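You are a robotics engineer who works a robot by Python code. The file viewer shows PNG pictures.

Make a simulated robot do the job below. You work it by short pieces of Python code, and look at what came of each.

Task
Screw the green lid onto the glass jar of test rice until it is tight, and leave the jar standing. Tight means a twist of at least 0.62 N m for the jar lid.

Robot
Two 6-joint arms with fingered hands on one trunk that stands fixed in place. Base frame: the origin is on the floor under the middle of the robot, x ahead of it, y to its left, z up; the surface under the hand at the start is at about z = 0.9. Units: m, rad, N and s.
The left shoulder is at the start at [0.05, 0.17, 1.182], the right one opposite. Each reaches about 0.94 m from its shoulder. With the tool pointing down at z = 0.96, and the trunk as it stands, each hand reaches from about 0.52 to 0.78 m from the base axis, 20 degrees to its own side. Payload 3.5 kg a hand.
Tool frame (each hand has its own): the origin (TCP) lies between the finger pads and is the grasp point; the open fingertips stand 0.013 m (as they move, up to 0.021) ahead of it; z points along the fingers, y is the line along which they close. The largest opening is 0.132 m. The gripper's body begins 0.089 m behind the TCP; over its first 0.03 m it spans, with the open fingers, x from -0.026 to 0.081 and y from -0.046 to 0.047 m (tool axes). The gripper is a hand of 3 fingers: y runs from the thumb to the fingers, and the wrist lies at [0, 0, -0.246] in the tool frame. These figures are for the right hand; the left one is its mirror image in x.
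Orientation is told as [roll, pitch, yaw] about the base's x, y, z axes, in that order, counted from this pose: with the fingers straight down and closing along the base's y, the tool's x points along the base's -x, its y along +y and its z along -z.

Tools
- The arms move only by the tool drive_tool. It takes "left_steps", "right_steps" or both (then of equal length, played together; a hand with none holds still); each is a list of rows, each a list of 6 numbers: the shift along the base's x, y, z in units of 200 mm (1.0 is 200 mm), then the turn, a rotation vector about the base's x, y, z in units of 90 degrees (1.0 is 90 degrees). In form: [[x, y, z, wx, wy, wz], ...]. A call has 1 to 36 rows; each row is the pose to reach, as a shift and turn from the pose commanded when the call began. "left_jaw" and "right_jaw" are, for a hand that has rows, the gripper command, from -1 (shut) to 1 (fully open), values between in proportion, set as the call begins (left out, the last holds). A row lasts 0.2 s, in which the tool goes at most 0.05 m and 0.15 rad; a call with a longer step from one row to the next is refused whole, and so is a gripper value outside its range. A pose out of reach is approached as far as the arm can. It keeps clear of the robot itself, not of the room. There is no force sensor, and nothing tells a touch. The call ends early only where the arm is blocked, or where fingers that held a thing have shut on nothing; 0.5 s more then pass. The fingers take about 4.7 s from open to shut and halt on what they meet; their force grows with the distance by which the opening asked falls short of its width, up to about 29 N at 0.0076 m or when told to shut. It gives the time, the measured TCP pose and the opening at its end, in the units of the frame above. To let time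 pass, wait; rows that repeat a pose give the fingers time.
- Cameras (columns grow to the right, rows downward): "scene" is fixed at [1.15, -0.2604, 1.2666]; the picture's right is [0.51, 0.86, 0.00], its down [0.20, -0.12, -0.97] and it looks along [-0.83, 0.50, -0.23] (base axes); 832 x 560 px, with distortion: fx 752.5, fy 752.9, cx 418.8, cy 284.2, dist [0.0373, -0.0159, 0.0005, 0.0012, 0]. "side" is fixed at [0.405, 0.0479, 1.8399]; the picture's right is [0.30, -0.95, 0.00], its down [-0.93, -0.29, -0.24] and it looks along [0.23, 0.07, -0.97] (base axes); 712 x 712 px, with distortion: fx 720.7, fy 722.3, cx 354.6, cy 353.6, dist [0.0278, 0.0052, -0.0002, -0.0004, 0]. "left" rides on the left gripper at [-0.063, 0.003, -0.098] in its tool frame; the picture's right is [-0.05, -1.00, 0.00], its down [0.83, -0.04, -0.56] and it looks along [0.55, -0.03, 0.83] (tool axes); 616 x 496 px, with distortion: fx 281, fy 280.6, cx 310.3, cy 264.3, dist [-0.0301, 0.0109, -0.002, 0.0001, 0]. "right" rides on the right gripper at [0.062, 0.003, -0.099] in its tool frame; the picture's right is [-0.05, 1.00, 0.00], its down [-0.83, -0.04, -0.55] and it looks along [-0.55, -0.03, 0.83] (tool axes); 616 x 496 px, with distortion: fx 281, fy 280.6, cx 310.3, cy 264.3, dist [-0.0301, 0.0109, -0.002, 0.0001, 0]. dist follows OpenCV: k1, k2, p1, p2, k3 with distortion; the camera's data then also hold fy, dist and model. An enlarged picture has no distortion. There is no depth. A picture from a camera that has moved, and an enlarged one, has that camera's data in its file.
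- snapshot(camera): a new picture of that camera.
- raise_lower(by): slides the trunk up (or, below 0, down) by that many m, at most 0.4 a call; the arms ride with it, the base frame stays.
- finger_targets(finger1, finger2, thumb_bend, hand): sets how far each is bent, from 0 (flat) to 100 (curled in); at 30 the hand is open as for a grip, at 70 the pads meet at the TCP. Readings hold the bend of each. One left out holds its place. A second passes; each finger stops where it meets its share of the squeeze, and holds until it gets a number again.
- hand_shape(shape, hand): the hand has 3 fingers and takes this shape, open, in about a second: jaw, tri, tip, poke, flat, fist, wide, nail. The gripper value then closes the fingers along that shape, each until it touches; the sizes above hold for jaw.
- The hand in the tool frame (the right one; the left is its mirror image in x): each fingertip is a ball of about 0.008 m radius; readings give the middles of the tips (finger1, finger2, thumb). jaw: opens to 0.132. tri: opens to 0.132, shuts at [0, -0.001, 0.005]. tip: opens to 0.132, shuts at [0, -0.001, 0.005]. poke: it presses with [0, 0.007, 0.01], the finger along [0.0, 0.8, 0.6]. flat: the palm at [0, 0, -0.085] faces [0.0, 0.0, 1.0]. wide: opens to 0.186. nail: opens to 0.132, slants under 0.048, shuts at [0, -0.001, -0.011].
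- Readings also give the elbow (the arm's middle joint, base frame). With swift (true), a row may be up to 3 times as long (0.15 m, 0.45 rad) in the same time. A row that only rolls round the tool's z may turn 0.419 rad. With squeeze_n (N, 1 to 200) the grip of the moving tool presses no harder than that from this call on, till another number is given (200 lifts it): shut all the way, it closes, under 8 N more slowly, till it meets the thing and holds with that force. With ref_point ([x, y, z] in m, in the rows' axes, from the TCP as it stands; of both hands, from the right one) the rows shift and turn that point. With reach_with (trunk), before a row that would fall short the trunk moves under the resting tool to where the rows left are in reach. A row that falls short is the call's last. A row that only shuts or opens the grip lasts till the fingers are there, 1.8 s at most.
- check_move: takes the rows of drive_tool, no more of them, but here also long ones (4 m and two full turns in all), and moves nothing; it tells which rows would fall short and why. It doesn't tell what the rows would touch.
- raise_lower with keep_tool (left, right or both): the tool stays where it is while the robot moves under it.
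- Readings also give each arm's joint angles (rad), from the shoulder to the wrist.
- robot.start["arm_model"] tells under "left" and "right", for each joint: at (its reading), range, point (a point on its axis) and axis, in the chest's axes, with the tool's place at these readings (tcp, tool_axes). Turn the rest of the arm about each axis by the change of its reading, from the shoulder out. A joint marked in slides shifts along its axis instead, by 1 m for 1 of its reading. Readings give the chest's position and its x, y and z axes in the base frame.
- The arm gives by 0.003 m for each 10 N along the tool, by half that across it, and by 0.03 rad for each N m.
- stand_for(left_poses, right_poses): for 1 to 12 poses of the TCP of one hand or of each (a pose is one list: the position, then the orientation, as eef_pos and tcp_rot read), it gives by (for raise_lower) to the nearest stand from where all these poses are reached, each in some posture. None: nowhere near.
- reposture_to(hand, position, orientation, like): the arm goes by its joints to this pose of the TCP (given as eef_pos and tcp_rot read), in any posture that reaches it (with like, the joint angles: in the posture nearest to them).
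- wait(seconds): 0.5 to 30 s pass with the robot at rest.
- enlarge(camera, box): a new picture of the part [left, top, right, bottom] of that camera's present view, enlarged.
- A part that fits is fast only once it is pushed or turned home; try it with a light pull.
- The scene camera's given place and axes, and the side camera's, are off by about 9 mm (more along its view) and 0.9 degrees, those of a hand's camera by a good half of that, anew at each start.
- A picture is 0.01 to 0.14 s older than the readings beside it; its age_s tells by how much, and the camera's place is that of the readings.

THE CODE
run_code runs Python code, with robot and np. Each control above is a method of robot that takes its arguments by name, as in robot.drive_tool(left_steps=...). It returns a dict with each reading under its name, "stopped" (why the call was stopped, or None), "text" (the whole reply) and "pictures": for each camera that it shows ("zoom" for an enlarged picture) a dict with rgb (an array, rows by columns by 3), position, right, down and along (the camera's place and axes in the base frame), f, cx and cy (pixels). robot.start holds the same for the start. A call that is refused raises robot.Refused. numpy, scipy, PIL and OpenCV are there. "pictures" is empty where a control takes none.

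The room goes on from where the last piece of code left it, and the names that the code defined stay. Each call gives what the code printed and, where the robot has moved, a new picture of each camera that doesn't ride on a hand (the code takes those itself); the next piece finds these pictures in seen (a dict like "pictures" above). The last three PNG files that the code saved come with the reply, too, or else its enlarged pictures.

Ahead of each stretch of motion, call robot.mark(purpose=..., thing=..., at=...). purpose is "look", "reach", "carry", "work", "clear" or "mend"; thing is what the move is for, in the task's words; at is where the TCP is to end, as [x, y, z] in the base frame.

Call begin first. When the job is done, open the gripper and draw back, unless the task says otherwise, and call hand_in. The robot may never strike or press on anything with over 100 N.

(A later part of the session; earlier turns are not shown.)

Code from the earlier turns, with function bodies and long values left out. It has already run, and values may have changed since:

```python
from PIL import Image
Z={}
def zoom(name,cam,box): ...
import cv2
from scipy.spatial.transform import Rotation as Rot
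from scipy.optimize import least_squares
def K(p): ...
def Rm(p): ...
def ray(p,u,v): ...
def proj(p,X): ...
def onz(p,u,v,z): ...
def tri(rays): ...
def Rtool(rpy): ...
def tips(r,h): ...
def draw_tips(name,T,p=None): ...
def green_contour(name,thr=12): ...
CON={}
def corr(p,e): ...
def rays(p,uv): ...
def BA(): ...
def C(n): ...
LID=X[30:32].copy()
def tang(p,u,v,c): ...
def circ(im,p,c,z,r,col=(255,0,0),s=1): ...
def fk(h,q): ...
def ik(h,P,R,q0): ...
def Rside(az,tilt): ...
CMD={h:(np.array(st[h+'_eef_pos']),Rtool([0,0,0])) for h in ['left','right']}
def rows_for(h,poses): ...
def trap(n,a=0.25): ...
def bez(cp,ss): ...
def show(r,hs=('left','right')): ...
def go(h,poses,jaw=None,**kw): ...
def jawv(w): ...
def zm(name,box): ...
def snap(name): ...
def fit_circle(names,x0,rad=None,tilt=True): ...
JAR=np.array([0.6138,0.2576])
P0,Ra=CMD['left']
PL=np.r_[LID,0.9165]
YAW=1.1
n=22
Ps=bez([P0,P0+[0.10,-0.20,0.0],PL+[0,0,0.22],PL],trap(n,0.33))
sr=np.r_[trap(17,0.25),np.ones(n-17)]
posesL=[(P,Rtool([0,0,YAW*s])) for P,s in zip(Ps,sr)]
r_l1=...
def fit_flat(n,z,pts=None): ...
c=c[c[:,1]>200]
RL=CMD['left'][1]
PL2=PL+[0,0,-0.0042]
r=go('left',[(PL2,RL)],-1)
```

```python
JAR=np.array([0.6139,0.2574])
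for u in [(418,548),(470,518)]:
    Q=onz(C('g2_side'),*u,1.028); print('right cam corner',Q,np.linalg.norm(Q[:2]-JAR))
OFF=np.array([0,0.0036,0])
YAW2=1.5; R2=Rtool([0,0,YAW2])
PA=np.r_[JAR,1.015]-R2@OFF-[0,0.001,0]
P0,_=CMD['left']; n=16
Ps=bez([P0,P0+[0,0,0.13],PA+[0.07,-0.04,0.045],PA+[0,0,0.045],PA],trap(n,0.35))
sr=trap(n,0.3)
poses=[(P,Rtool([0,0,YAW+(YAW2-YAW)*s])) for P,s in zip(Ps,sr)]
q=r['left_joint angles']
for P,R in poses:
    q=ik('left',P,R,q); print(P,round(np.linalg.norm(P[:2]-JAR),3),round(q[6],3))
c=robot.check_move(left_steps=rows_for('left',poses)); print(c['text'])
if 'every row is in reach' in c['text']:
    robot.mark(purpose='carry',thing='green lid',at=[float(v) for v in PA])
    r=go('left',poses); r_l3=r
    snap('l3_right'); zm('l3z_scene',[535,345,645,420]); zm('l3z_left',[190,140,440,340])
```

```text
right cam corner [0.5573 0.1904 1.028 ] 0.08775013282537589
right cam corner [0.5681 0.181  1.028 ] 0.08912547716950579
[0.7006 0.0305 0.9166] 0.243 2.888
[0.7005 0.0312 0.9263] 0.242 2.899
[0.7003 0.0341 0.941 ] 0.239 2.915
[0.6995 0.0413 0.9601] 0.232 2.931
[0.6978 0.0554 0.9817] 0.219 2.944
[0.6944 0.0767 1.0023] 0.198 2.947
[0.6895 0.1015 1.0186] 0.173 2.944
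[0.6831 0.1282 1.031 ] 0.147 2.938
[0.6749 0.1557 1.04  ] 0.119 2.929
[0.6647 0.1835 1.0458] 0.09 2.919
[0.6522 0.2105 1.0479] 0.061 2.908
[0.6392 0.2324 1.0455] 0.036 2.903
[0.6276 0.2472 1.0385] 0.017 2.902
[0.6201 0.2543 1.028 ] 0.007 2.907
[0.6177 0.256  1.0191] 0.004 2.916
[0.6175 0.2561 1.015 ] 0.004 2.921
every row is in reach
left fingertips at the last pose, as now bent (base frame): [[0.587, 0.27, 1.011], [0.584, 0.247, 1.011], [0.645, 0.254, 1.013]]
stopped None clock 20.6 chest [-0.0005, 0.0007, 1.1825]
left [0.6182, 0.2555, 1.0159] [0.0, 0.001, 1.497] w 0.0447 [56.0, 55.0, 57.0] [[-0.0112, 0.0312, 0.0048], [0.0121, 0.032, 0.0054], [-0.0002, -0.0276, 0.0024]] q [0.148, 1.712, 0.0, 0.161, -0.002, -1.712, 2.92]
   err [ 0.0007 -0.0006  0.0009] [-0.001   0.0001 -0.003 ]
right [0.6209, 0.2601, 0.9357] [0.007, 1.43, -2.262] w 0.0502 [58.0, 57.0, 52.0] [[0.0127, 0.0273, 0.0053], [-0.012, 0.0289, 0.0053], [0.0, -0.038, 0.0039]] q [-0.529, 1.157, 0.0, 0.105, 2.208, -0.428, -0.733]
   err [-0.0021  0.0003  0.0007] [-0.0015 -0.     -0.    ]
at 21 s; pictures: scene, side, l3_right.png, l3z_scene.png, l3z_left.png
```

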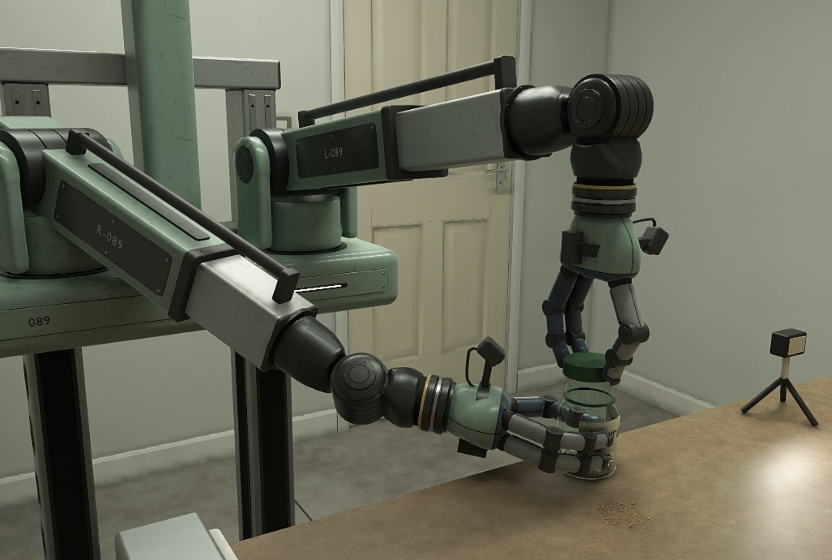

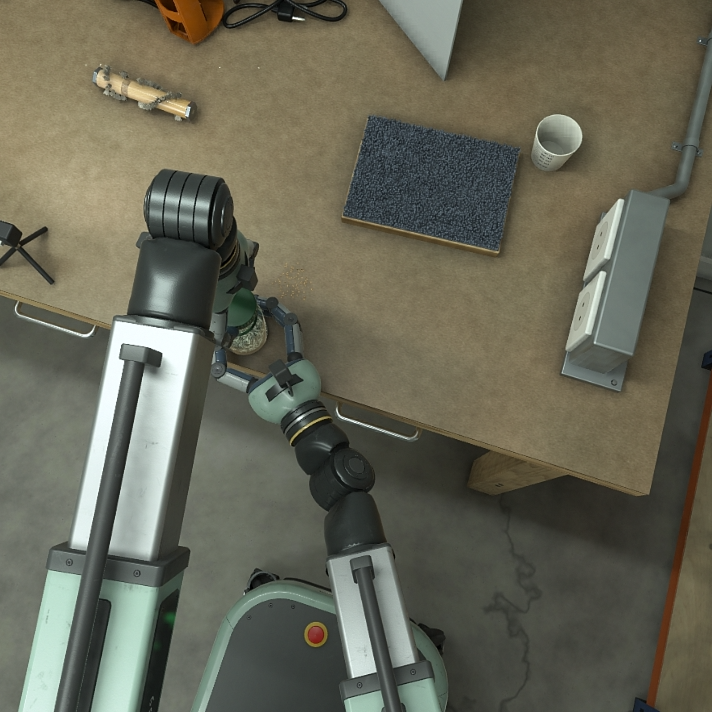

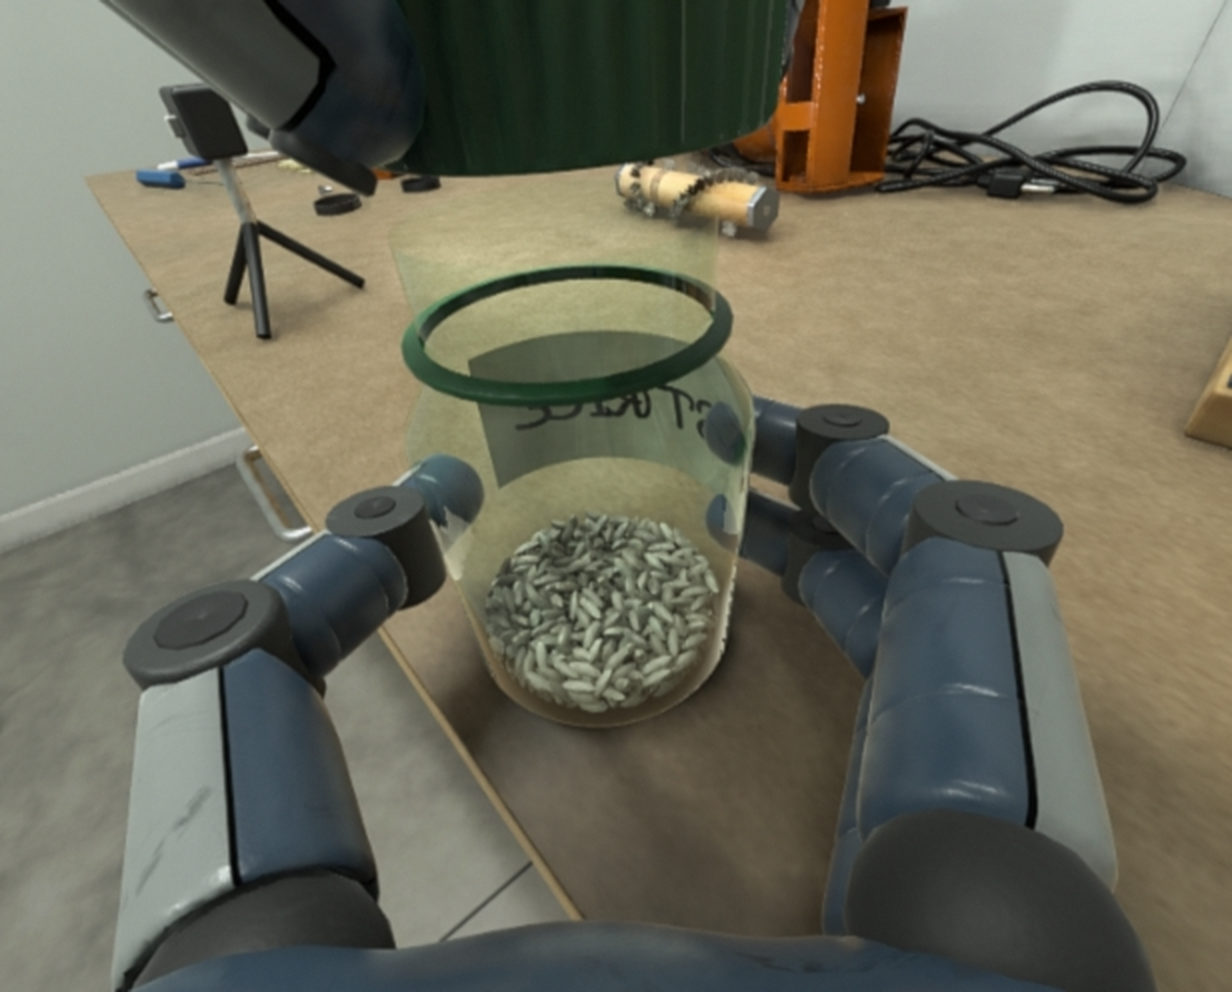

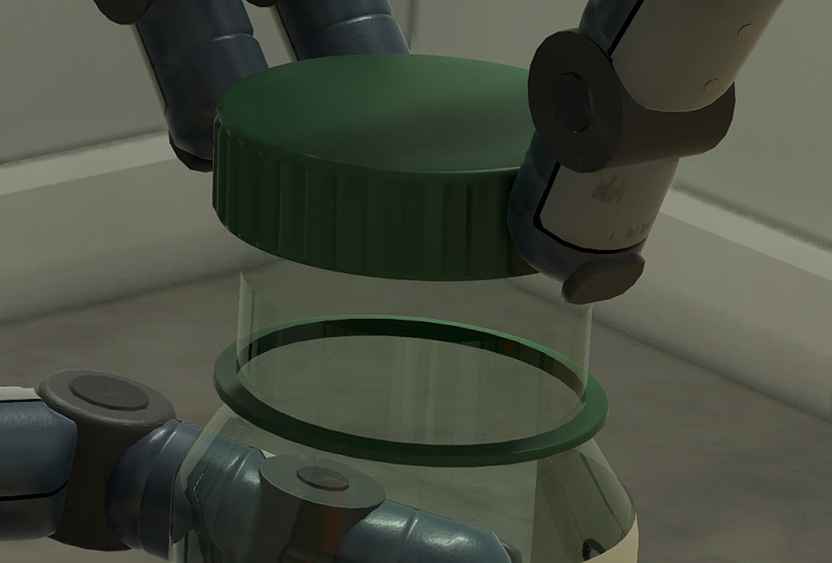

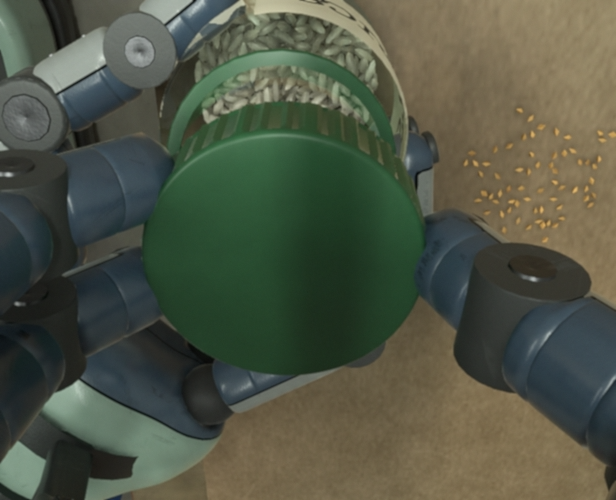

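```python
zm('l3z_right',[160,0,420,210])
def boost(n,s=2,g=0.6):
    im=cv2.resize(Z[n]['rgb'],None,fx=s,fy=s,interpolation=cv2.INTER_CUBIC); return np.clip((im/255.)**g*255,0,255).astype(np.uint8)
for n in ['l3z_right','l3z_scene','l3z_left']:
    im=boost(n); p=C(n)
    circ(im,p,JAR,0.9778,0.0263,s=2); circ(im,p,JAR,0.9925,0.0234,(0,0,255),s=2); circ(im,p,JAR,1.0015,0.0263,(255,255,0),s=2); circ(im,p,JAR,1.0155,0.0261,(255,0,255),s=2)
    Image.fromarray(im).save(n+'.png')
bot=np.array([(213,205),(250,244),(300,264),(350,275),(400,280),(450,281),(500,278),(535,273)],float)
top=np.array([(216,108),(260,72),(320,58),(400,54),(460,58),(525,70),(280,151),(350,166),(440,172),(510,167)],float)
for z in [1.001,1.002,1.003]: print('bot',z,fit_flat('l3z_scene',z,bot))
for z in [1.015,1.016,1.017]: print('top',z,fit_flat('l3z_scene',z,top))
```

```text
bot 1.001 (array([0.6106, 0.2562, 0.0247]), np.float64(0.00022))
bot 1.002 (array([0.6127, 0.2542, 0.0246]), np.float64(0.00022))
bot 1.003 (array([0.6148, 0.2522, 0.0245]), np.float64(0.00022))
top 1.015 (array([0.6082, 0.259 , 0.0255]), np.float64(0.00117))
top 1.016 (array([0.6105, 0.2569, 0.0254]), np.float64(0.00116))
top 1.017 (array([0.6127, 0.2548, 0.0253]), np.float64(0.00116))
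at 21 s; pictures: l3z_right.png, l3z_scene.png, l3z_left.png
```

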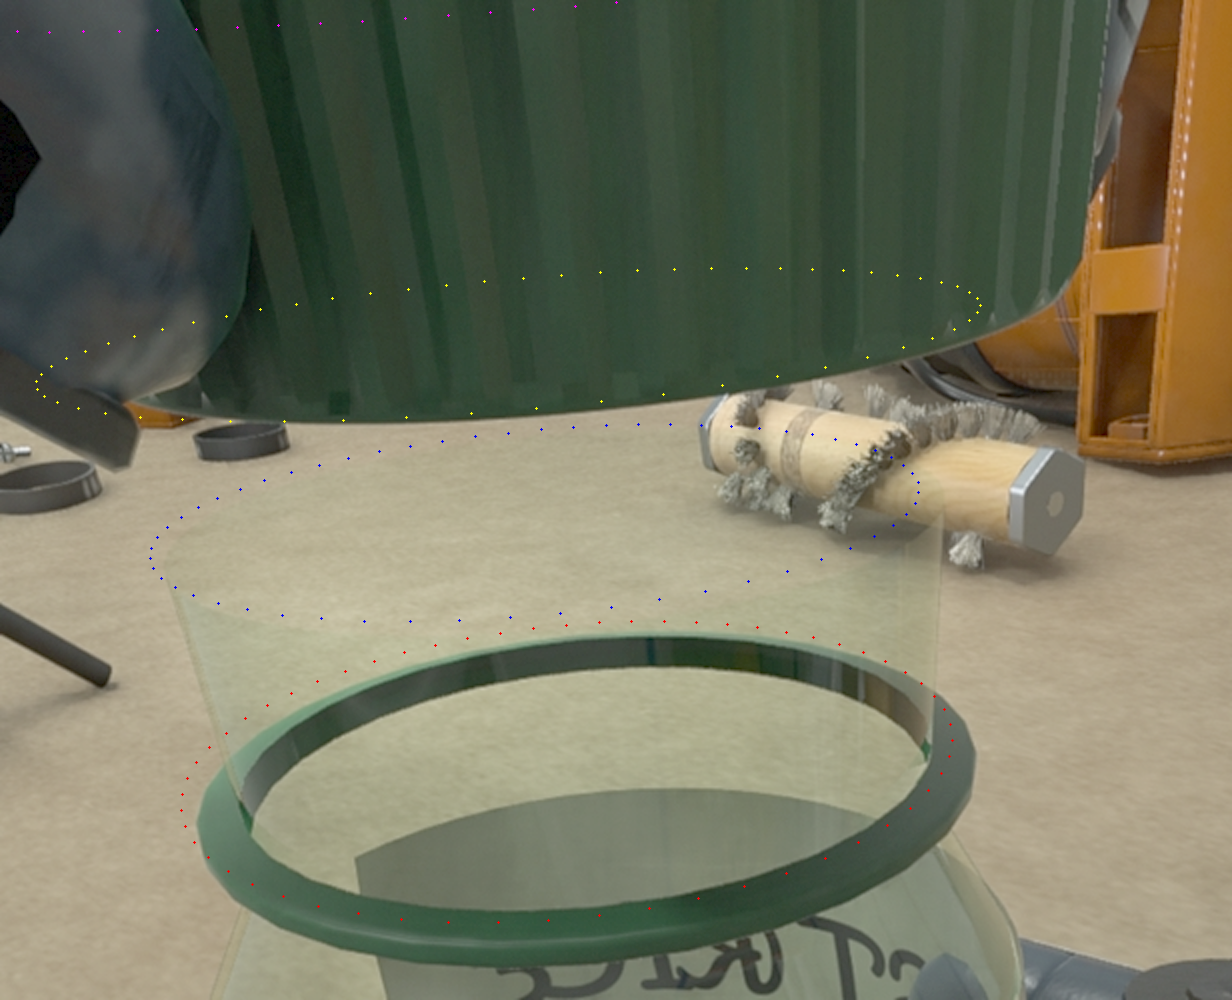

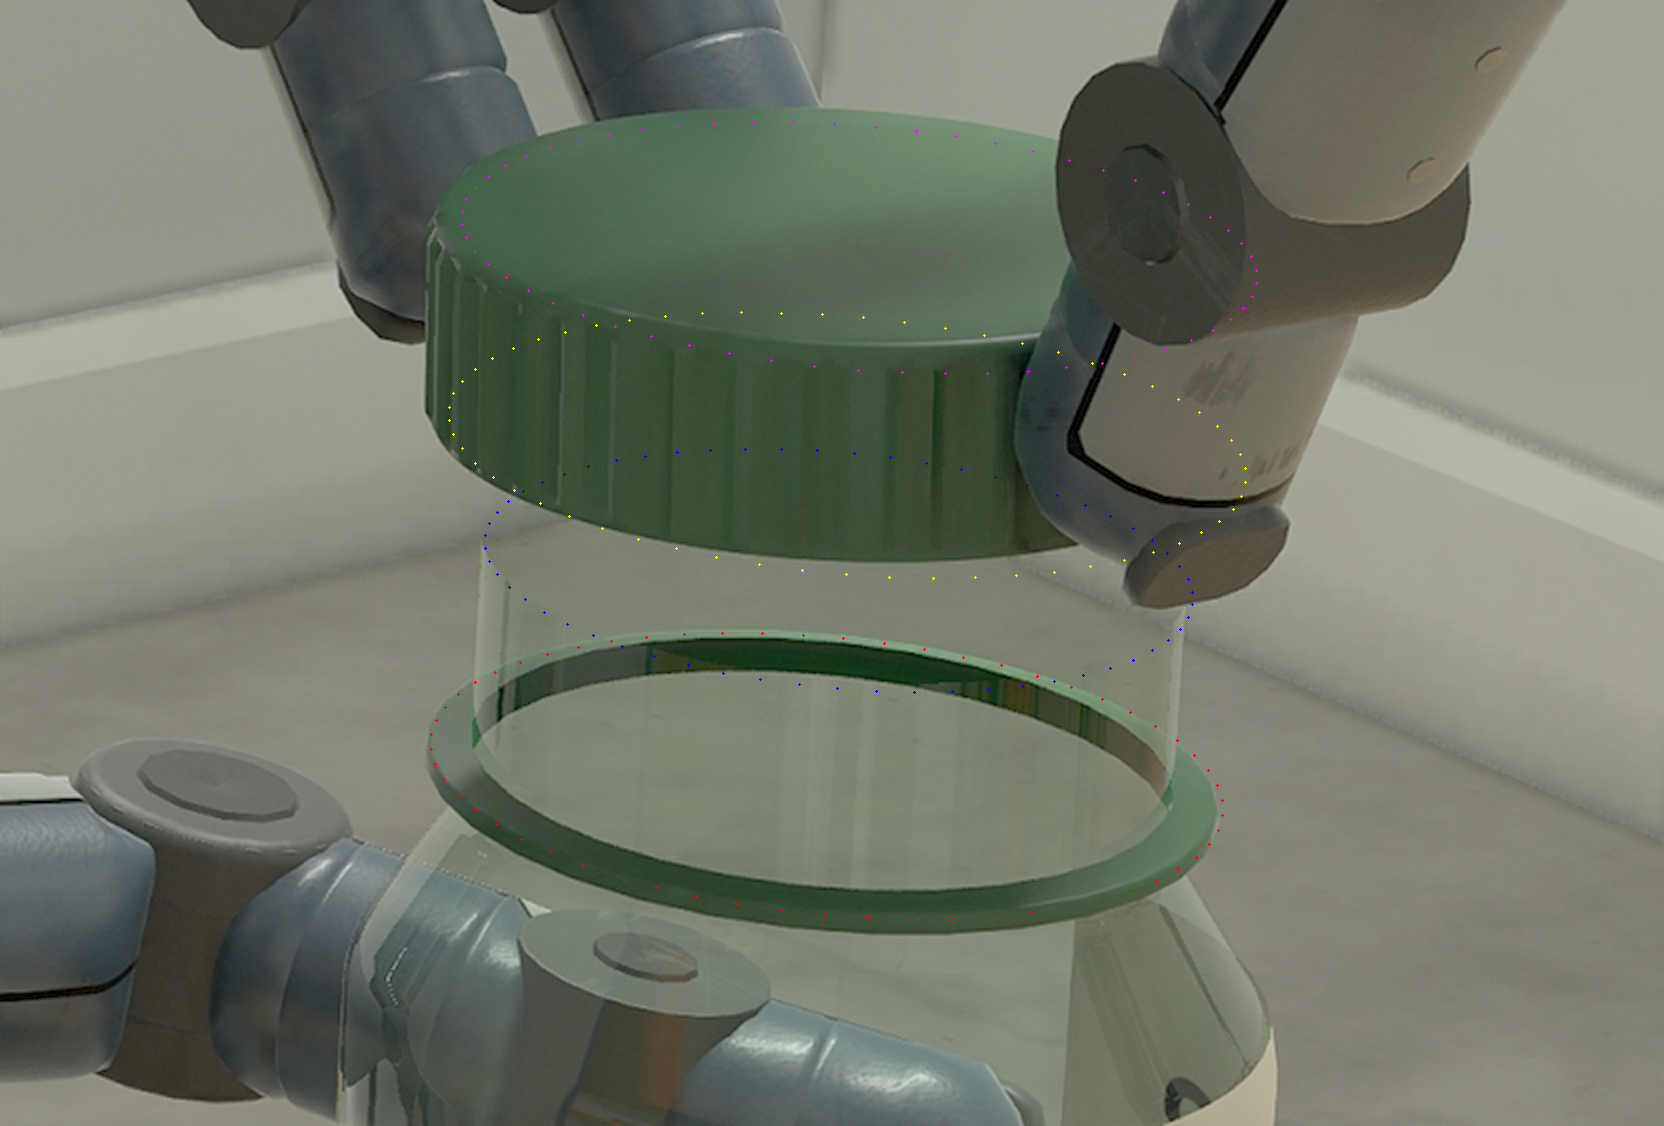

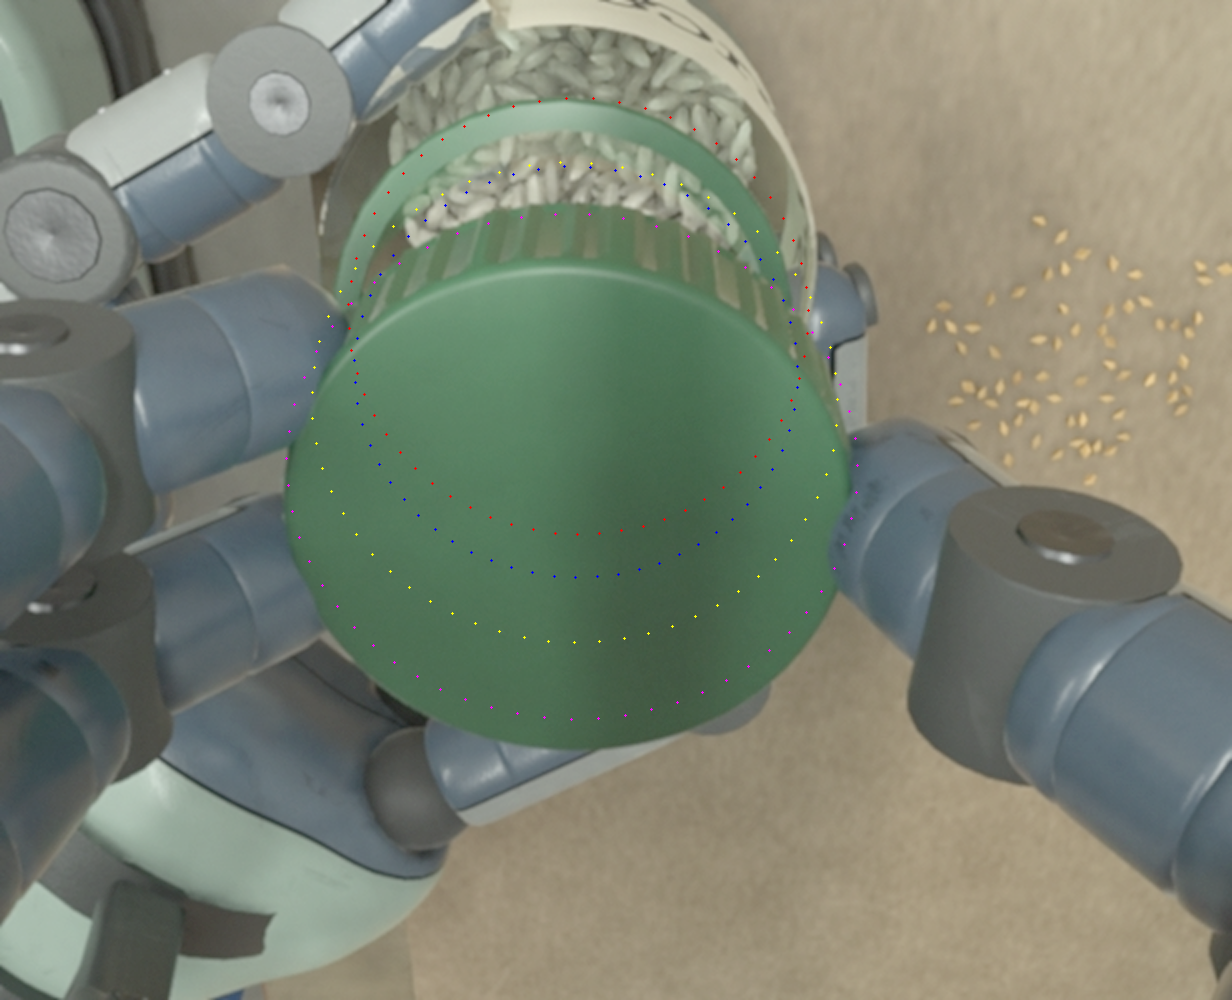

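```python
def h2(l): return (np.array(l,float)+.5)/2-.5
def cpts(c,nrm,r,N=720):
    a=np.linspace(0,2*np.pi,N); u=np.cross([0,1,0],nrm); u/=np.linalg.norm(u); v=np.cross(nrm,u)
    return c+r*(np.cos(a)[:,None]*u+np.sin(a)[:,None]*v)
def cdist(p,c,nrm,r,uv):
    U=proj(p,cpts(c,nrm,r)); T=np.gradient(U,axis=0); T/=np.linalg.norm(T,axis=1)[:,None]
    i=np.argmin(((uv[:,None]-U[None])**2).sum(2),axis=1); d=uv-U[i]
    return (d[:,0]*T[i,1]-d[:,1]*T[i,0])*((c-p['position'])@p['along'])/p['f']
ringp={'l3z_right':h2([(198,822),(975,757),(650,631),(500,645),(350,693),(850,657),(560,938),(400,930),(800,895)]),
'l3z_left':h2([(570,99),(430,145),(345,270),(700,145),(775,240)]),
'l3z_scene':h2([(428,745),(1218,812),(750,629),(600,640),(1000,667),(900,917),(700,896)])}
botp={'l3z_right':h2([(200,416),(300,422),(400,421),(500,416),(600,407),(700,397),(800,381),(900,361),(1000,331),(1050,305)]),
'l3z_scene':h2([(434,425),(470,468),(520,496),(600,526),(700,548),(800,559),(900,562),(1000,557),(1060,548)]),
'l3z_left':h2([(570,205),(450,230),(700,234)])}
topp={'l3z_scene':h2([(470,163),(540,133),(640,114),(760,107),(900,114),(1050,140),(700,330),(900,349),(550,291)]),
'l3z_left':h2([(286,490),(310,590),(400,700),(480,735),(570,749),(680,730),(770,675),(830,595),(850,480),(570,262),(420,295),(720,298)])}
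Zv=np.array([0,0,1.]); PC={}
for n,uv in ringp.items():
    def f(t):
        p=dict(C(n)); p['position']=p['position']+t
        return np.r_[cdist(p,np.r_[JAR,.9778],Zv,.0263,uv)/0.0002,t/0.001]
    s=least_squares(f,np.zeros(3),x_scale=.001,diff_step=None); p=dict(C(n)); p['position']=p['position']+s.x; PC[n]=p; print(n,s.x,s.fun.round(1))
def f(x):
    nrm=np.array([x[3],x[4],1]); nrm=nrm/np.linalg.norm(nrm); res=[]
    for n,uv in botp.items(): res+=list(cdist(PC[n],x[:3],nrm,x[6],uv))
    for n,uv in topp.items(): res+=list(cdist(PC[n],x[:3]+x[5]*nrm,nrm,x[7],uv))
    return np.array(res)/0.0002
s=least_squares(f,[.615,.2535,1.002,0,0,.014,.0263,.026],x_scale=.001); print(s.x,s.fun.round(1))
LB=s.x[:3].copy(); print('offset to jar',JAR-LB[:2],'lid bottom in cmd tool',(LB-CMD['left'][0])@CMD['left'][1],'in read tool',(LB-r_l3['left_eef_pos'])@CMD['left'][1])
print(tips(r_l3,'left')); print(robot.check_move(left_steps=[[0]*6])['text'])
```

```text
l3z_right [-0.0005  0.0015  0.0007] [-1.1 -0.8 -0.5 -0.6  1.9  1.   0.3  1.2 -0.3 -0.5  1.5  0.7]
l3z_left [0.0014 0.0007 0.0012] [-1.7  0.9  0.8  0.2  1.6  1.4  0.7  1.2]
l3z_scene [ 0.0002  0.0001 -0.0001] [ 0.3  0.2 -0.8 -0.1  0.8 -0.1 -0.1  0.2  0.1 -0.1]
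[ 0.6151  0.2547  1.0028 -0.0206 -0.0078  0.0147  0.026   0.026 ] [-0.2 -0.1 -0.   0.1  0.3 -0.2 -0.  -0.1  0.  -0.2  0.2  0.1  0.1 -0.5 -0.6 -0.1  0.3  0.5  0.9  0.6 -0.2 -0.7  0.8  0.4  0.1 -0.1 -0.2  0.   0.2
 -0.6  0.8 -0.6  0.8 -1.8 -0.7 -0.5  0.2  1.3  1.  -1.   0.9  0.7 -1.5]
offset to jar [-0.0012  0.0027] lid bottom in cmd tool [0.0016 0.0023 0.0122] in read tool [0.001  0.003  0.0131]
[[0.5879 0.269  1.0111]
 [0.5854 0.2458 1.0105]
 [0.6457 0.2537 1.0135]]
every row is in reach
left fingertips at the last pose, as now bent (base frame): [[0.587, 0.27, 1.011], [0.585, 0.247, 1.011], [0.645, 0.254, 1.013]]
at 21 s; pictures: scene, side
```

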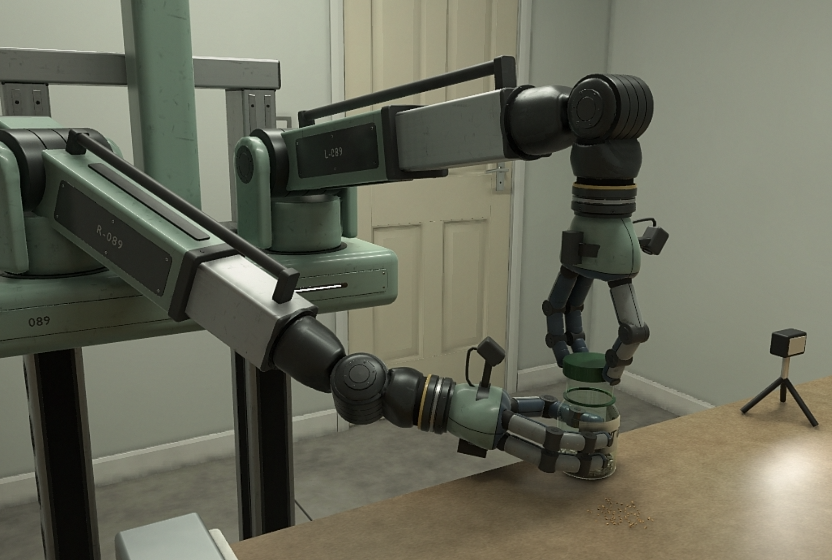

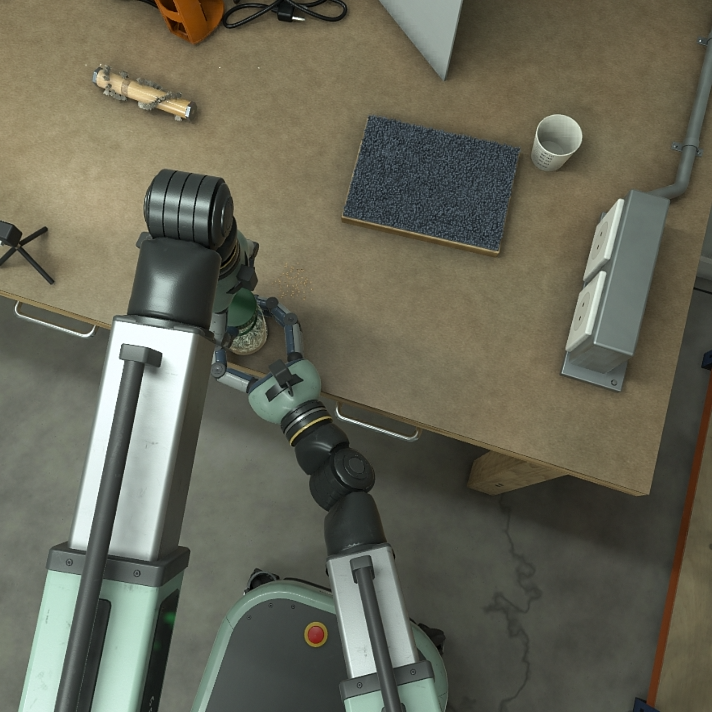

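```python
P0,Ra=CMD['left']; OFFC=(LB-P0)@Ra
rvc=np.array([-0.006,0.017,0])
def lidpose(L,R): return (L-R@OFFC,R)
poses=[]
for s,z in [(.55,1.001),(1,.998),(1,.9945),(1,.991),(1,.9875),(1,.9845)]:
    poses.append(lidpose(np.r_[LB[:2]+(JAR-LB[:2])*s,z],Rot.from_rotvec(rvc*s).as_matrix()@Ra))
robot.mark(purpose='carry',thing='green lid',at=[float(v) for v in poses[-1][0]])
r=go('left',poses); r_l4=r
def look(tag,zb):
    zm(tag+'_right',[160,0,420,210]); zm(tag+'_scene',[535,355,645,430]); zm(tag+'_left',[190,140,440,340])
    for c in ['right','scene','left']:
        n=tag+'_'+c; im=boost(n); p=dict(C(n)); p['position']=p['position']+PC['l3z_'+c]['position']-C('l3z_'+c)['position']; PC[n]=p
        circ(im,p,JAR,0.9778,0.0263,s=2); circ(im,p,JAR,zb,0.026,(255,255,0),s=2); circ(im,p,JAR,zb+.0147,0.026,(255,0,255),s=2)
        Image.fromarray(im).save(n+'.png')
look('l4',0.9845)
```

```text
stopped None clock 22.2 chest [-0.0005, 0.0007, 1.1825]
left [0.6174, 0.2579, 0.9969] [0.013, 0.002, 1.498] w 0.0445 [56.0, 55.0, 57.0] [[-0.0112, 0.0312, 0.0048], [0.0121, 0.032, 0.0054], [-0.0002, -0.0276, 0.0024]] q [0.154, 1.679, 0.0, 0.161, 0.0, -1.693, 2.915]
   err [ 0.0009 -0.001   0.0003] [ 0.0049 -0.0039 -0.002 ]
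right [0.6209, 0.2604, 0.9359] [0.009, 1.43, -2.257] w 0.0502 [58.0, 57.0, 52.0] [[0.0127, 0.0273, 0.0053], [-0.012, 0.0289, 0.0053], [0.0, -0.038, 0.0039]] q [-0.529, 1.157, 0.0, 0.105, 2.208, -0.426, -0.735]
   err [-0.0021  0.0006  0.0009] [-0.0017 -0.0002  0.003 ]
at 22 s; pictures: scene, side, l4_right.png, l4_scene.png, l4_left.png
```

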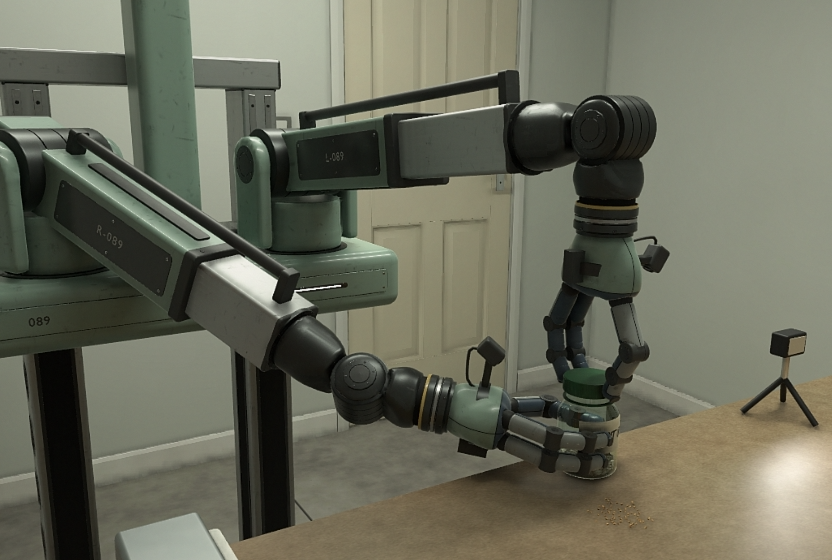

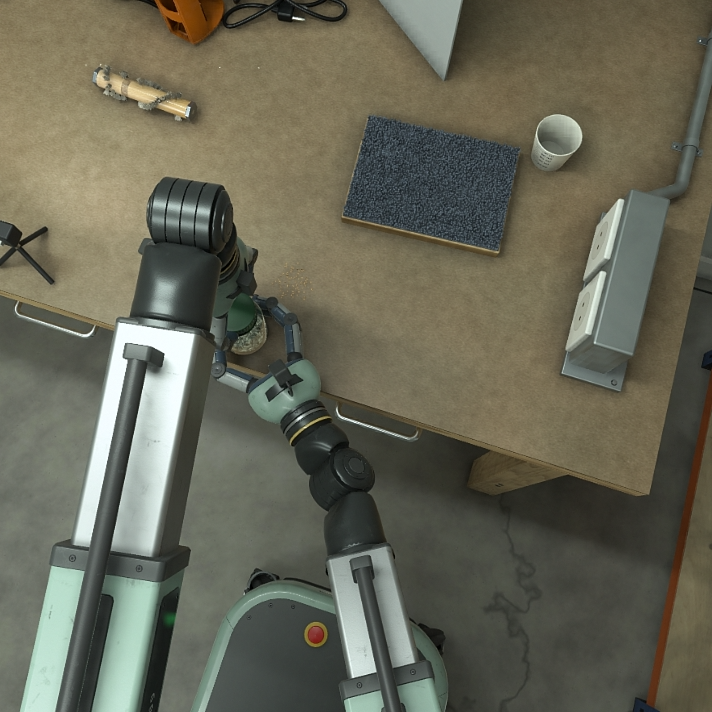

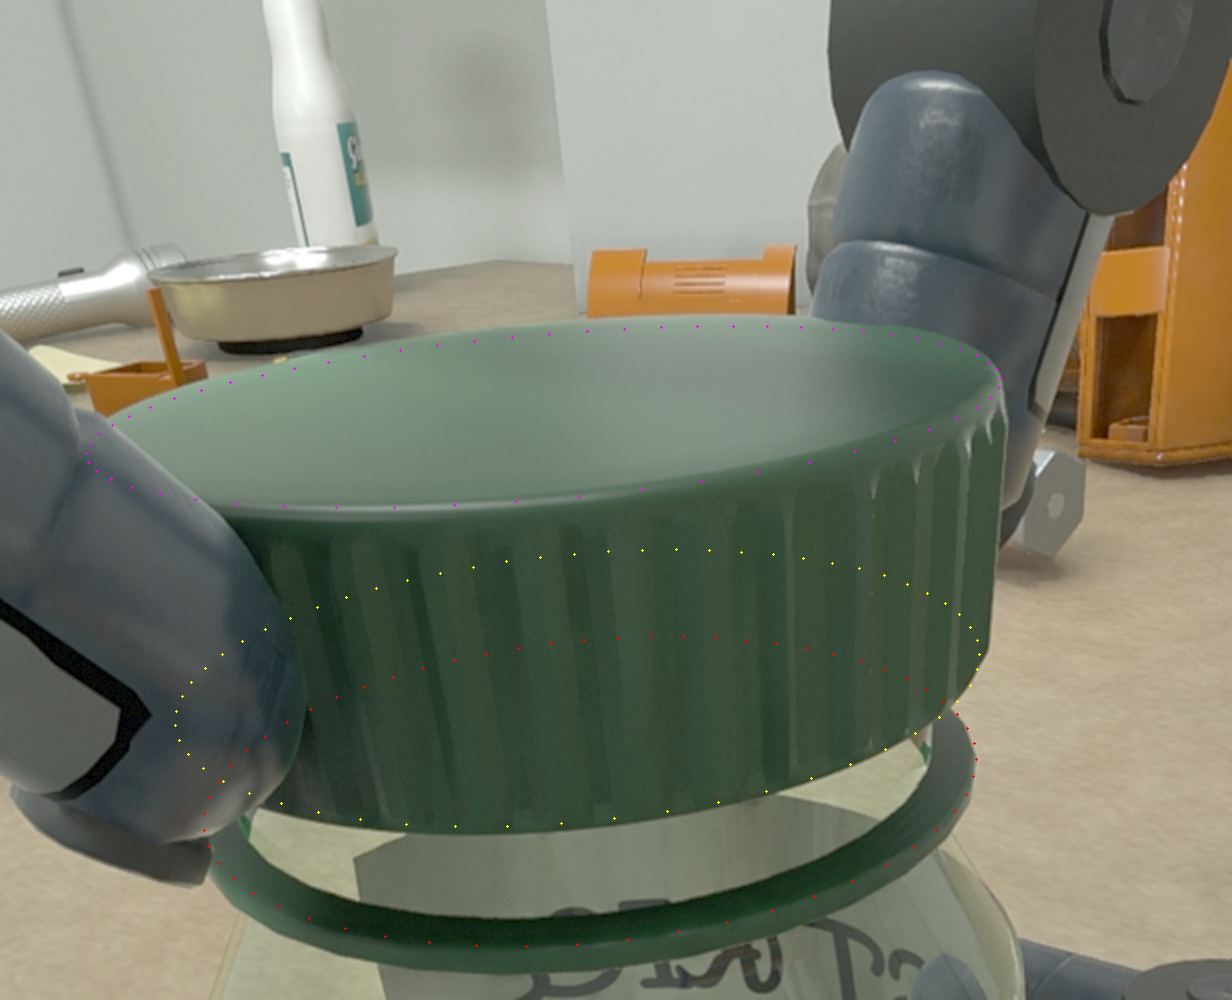

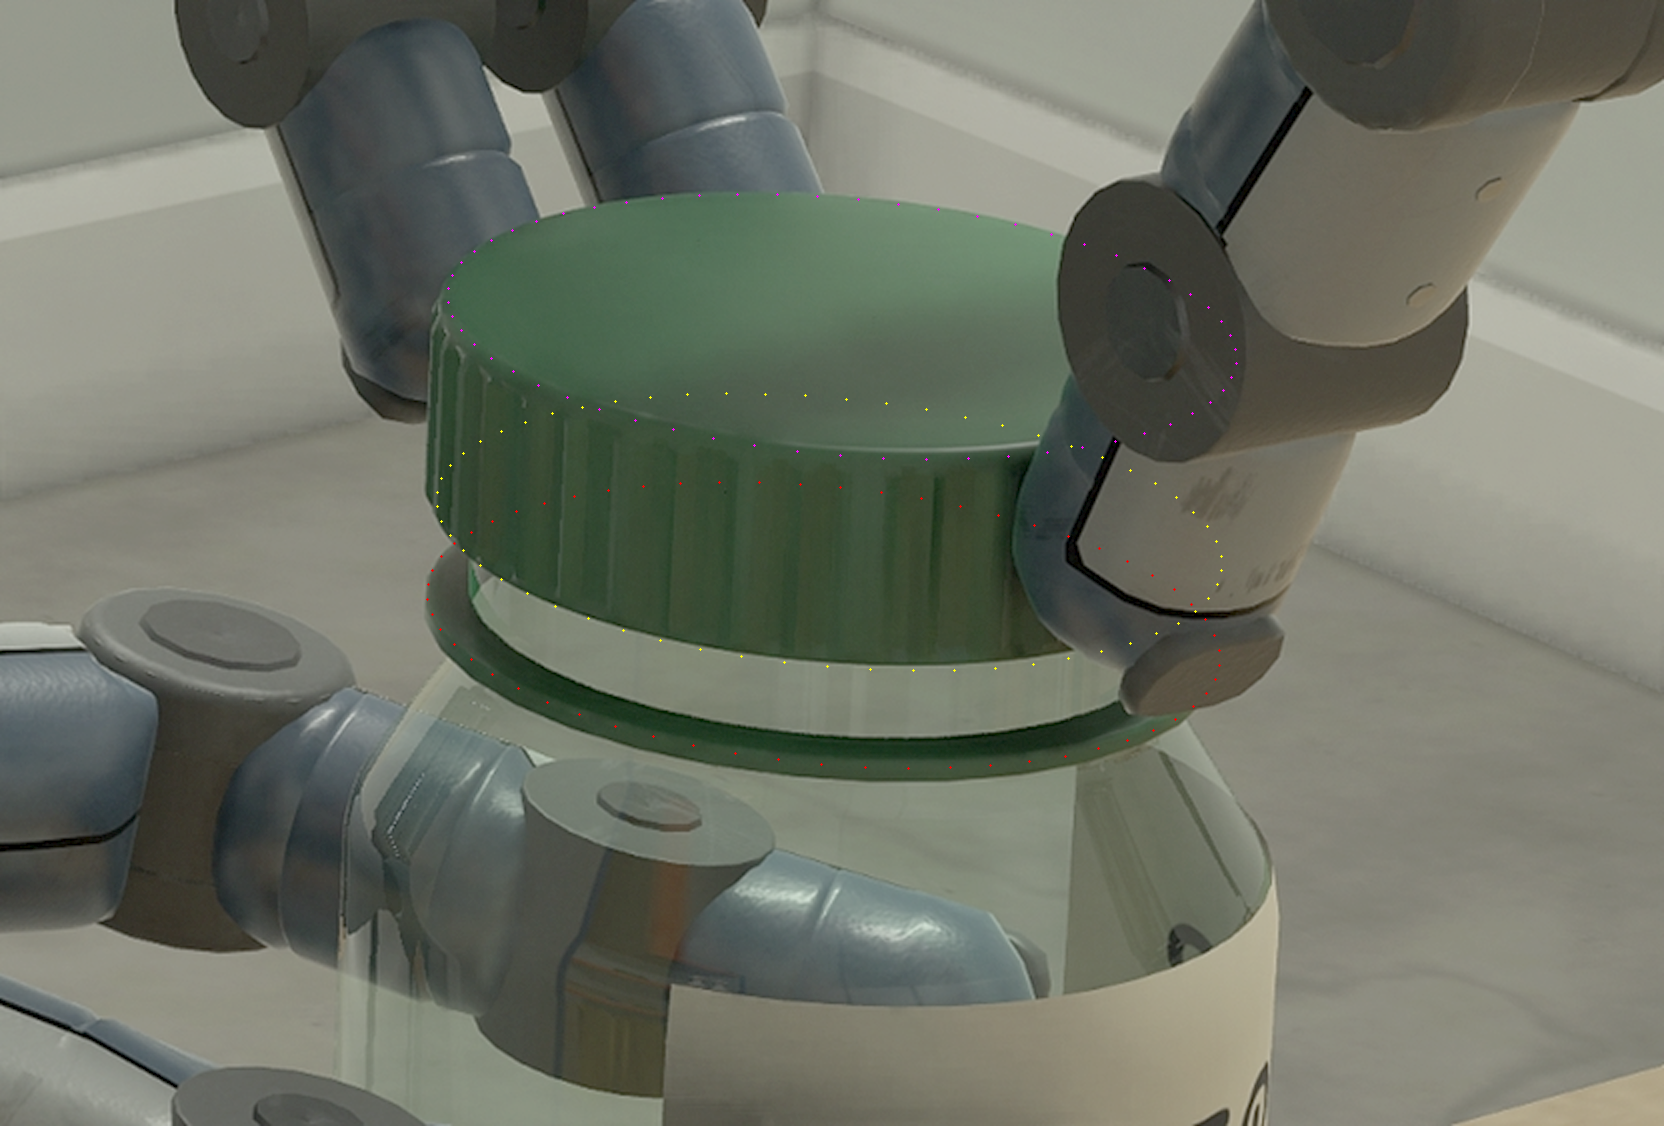

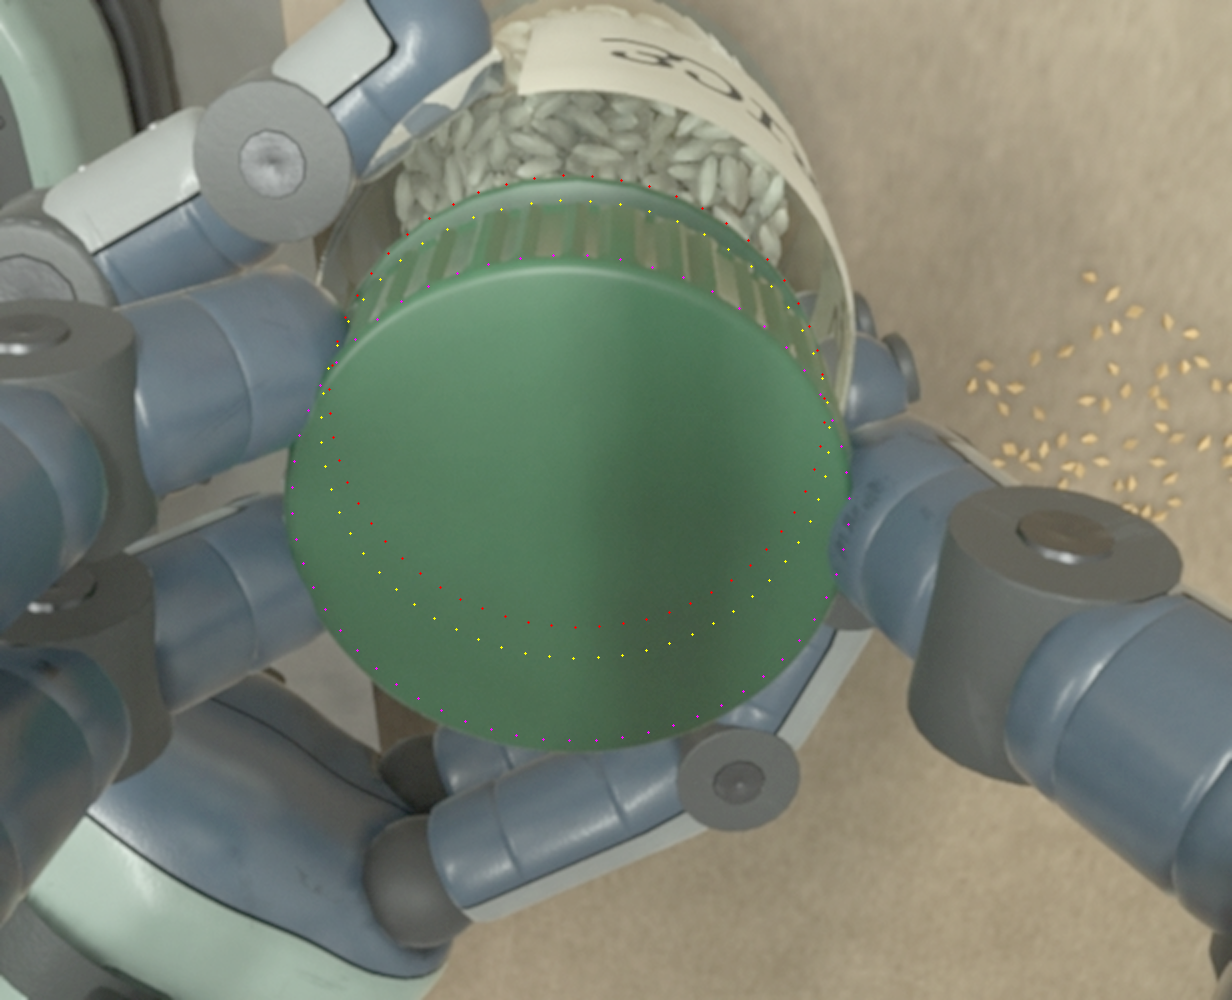

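```python
PS,RS=CMD['left']; OFFT=np.array([0.0007,0.0031,0.0122]); AX=PS+RS@OFFT; print(AX)
def screw(th,zb):
    R=Rot.from_rotvec([0,0,-th]).as_matrix()@RS
    return (np.r_[AX[:2],zb]-R@OFFT,R)
TH=np.radians(170); n=25
ths=TH*trap(n,0.15); print(np.diff(np.r_[0,ths]).max())
def zb(th): return 0.9815-0.003*th/(2*np.pi)
poses=[screw(0,0.983),screw(0,0.9815)]+[screw(t,zb(t)) for t in ths]
robot.mark(purpose='work',thing='green lid',at=[float(v) for v in poses[-1][0]])
r=go('left',poses); r_l5=r
look('l5',0.982)
```

```text
[0.6131 0.2583 0.9845]
0.13726539426574336
stopped None clock 28.2 chest [-0.0009, 0.0004, 1.1825]
left [0.6098, 0.2571, 0.9957] [0.026, 0.007, -1.47] w 0.0446 [57.0, 56.0, 57.0] [[-0.0112, 0.0312, 0.0048], [0.0121, 0.032, 0.0054], [-0.0002, -0.0276, 0.0024]] q [0.15, 1.677, 0.0, 0.143, -0.005, -1.651, -0.049]
   err [-0.0001 -0.0001  0.0035] [ 0.0008 -0.0094 -0.0031]
right [0.6207, 0.2604, 0.9357] [0.015, 1.429, -2.256] w 0.0506 [58.0, 58.0, 52.0] [[0.0127, 0.0273, 0.0053], [-0.012, 0.0289, 0.0053], [-0.0001, -0.0392, 0.004]] q [-0.531, 1.157, 0.0, 0.105, 2.215, -0.424, -0.74]
   err [-0.0023  0.0006  0.0007] [-0.003  -0.0002 -0.0019]
at 28 s; pictures: scene, side, l5_right.png, l5_scene.png, l5_left.png
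```

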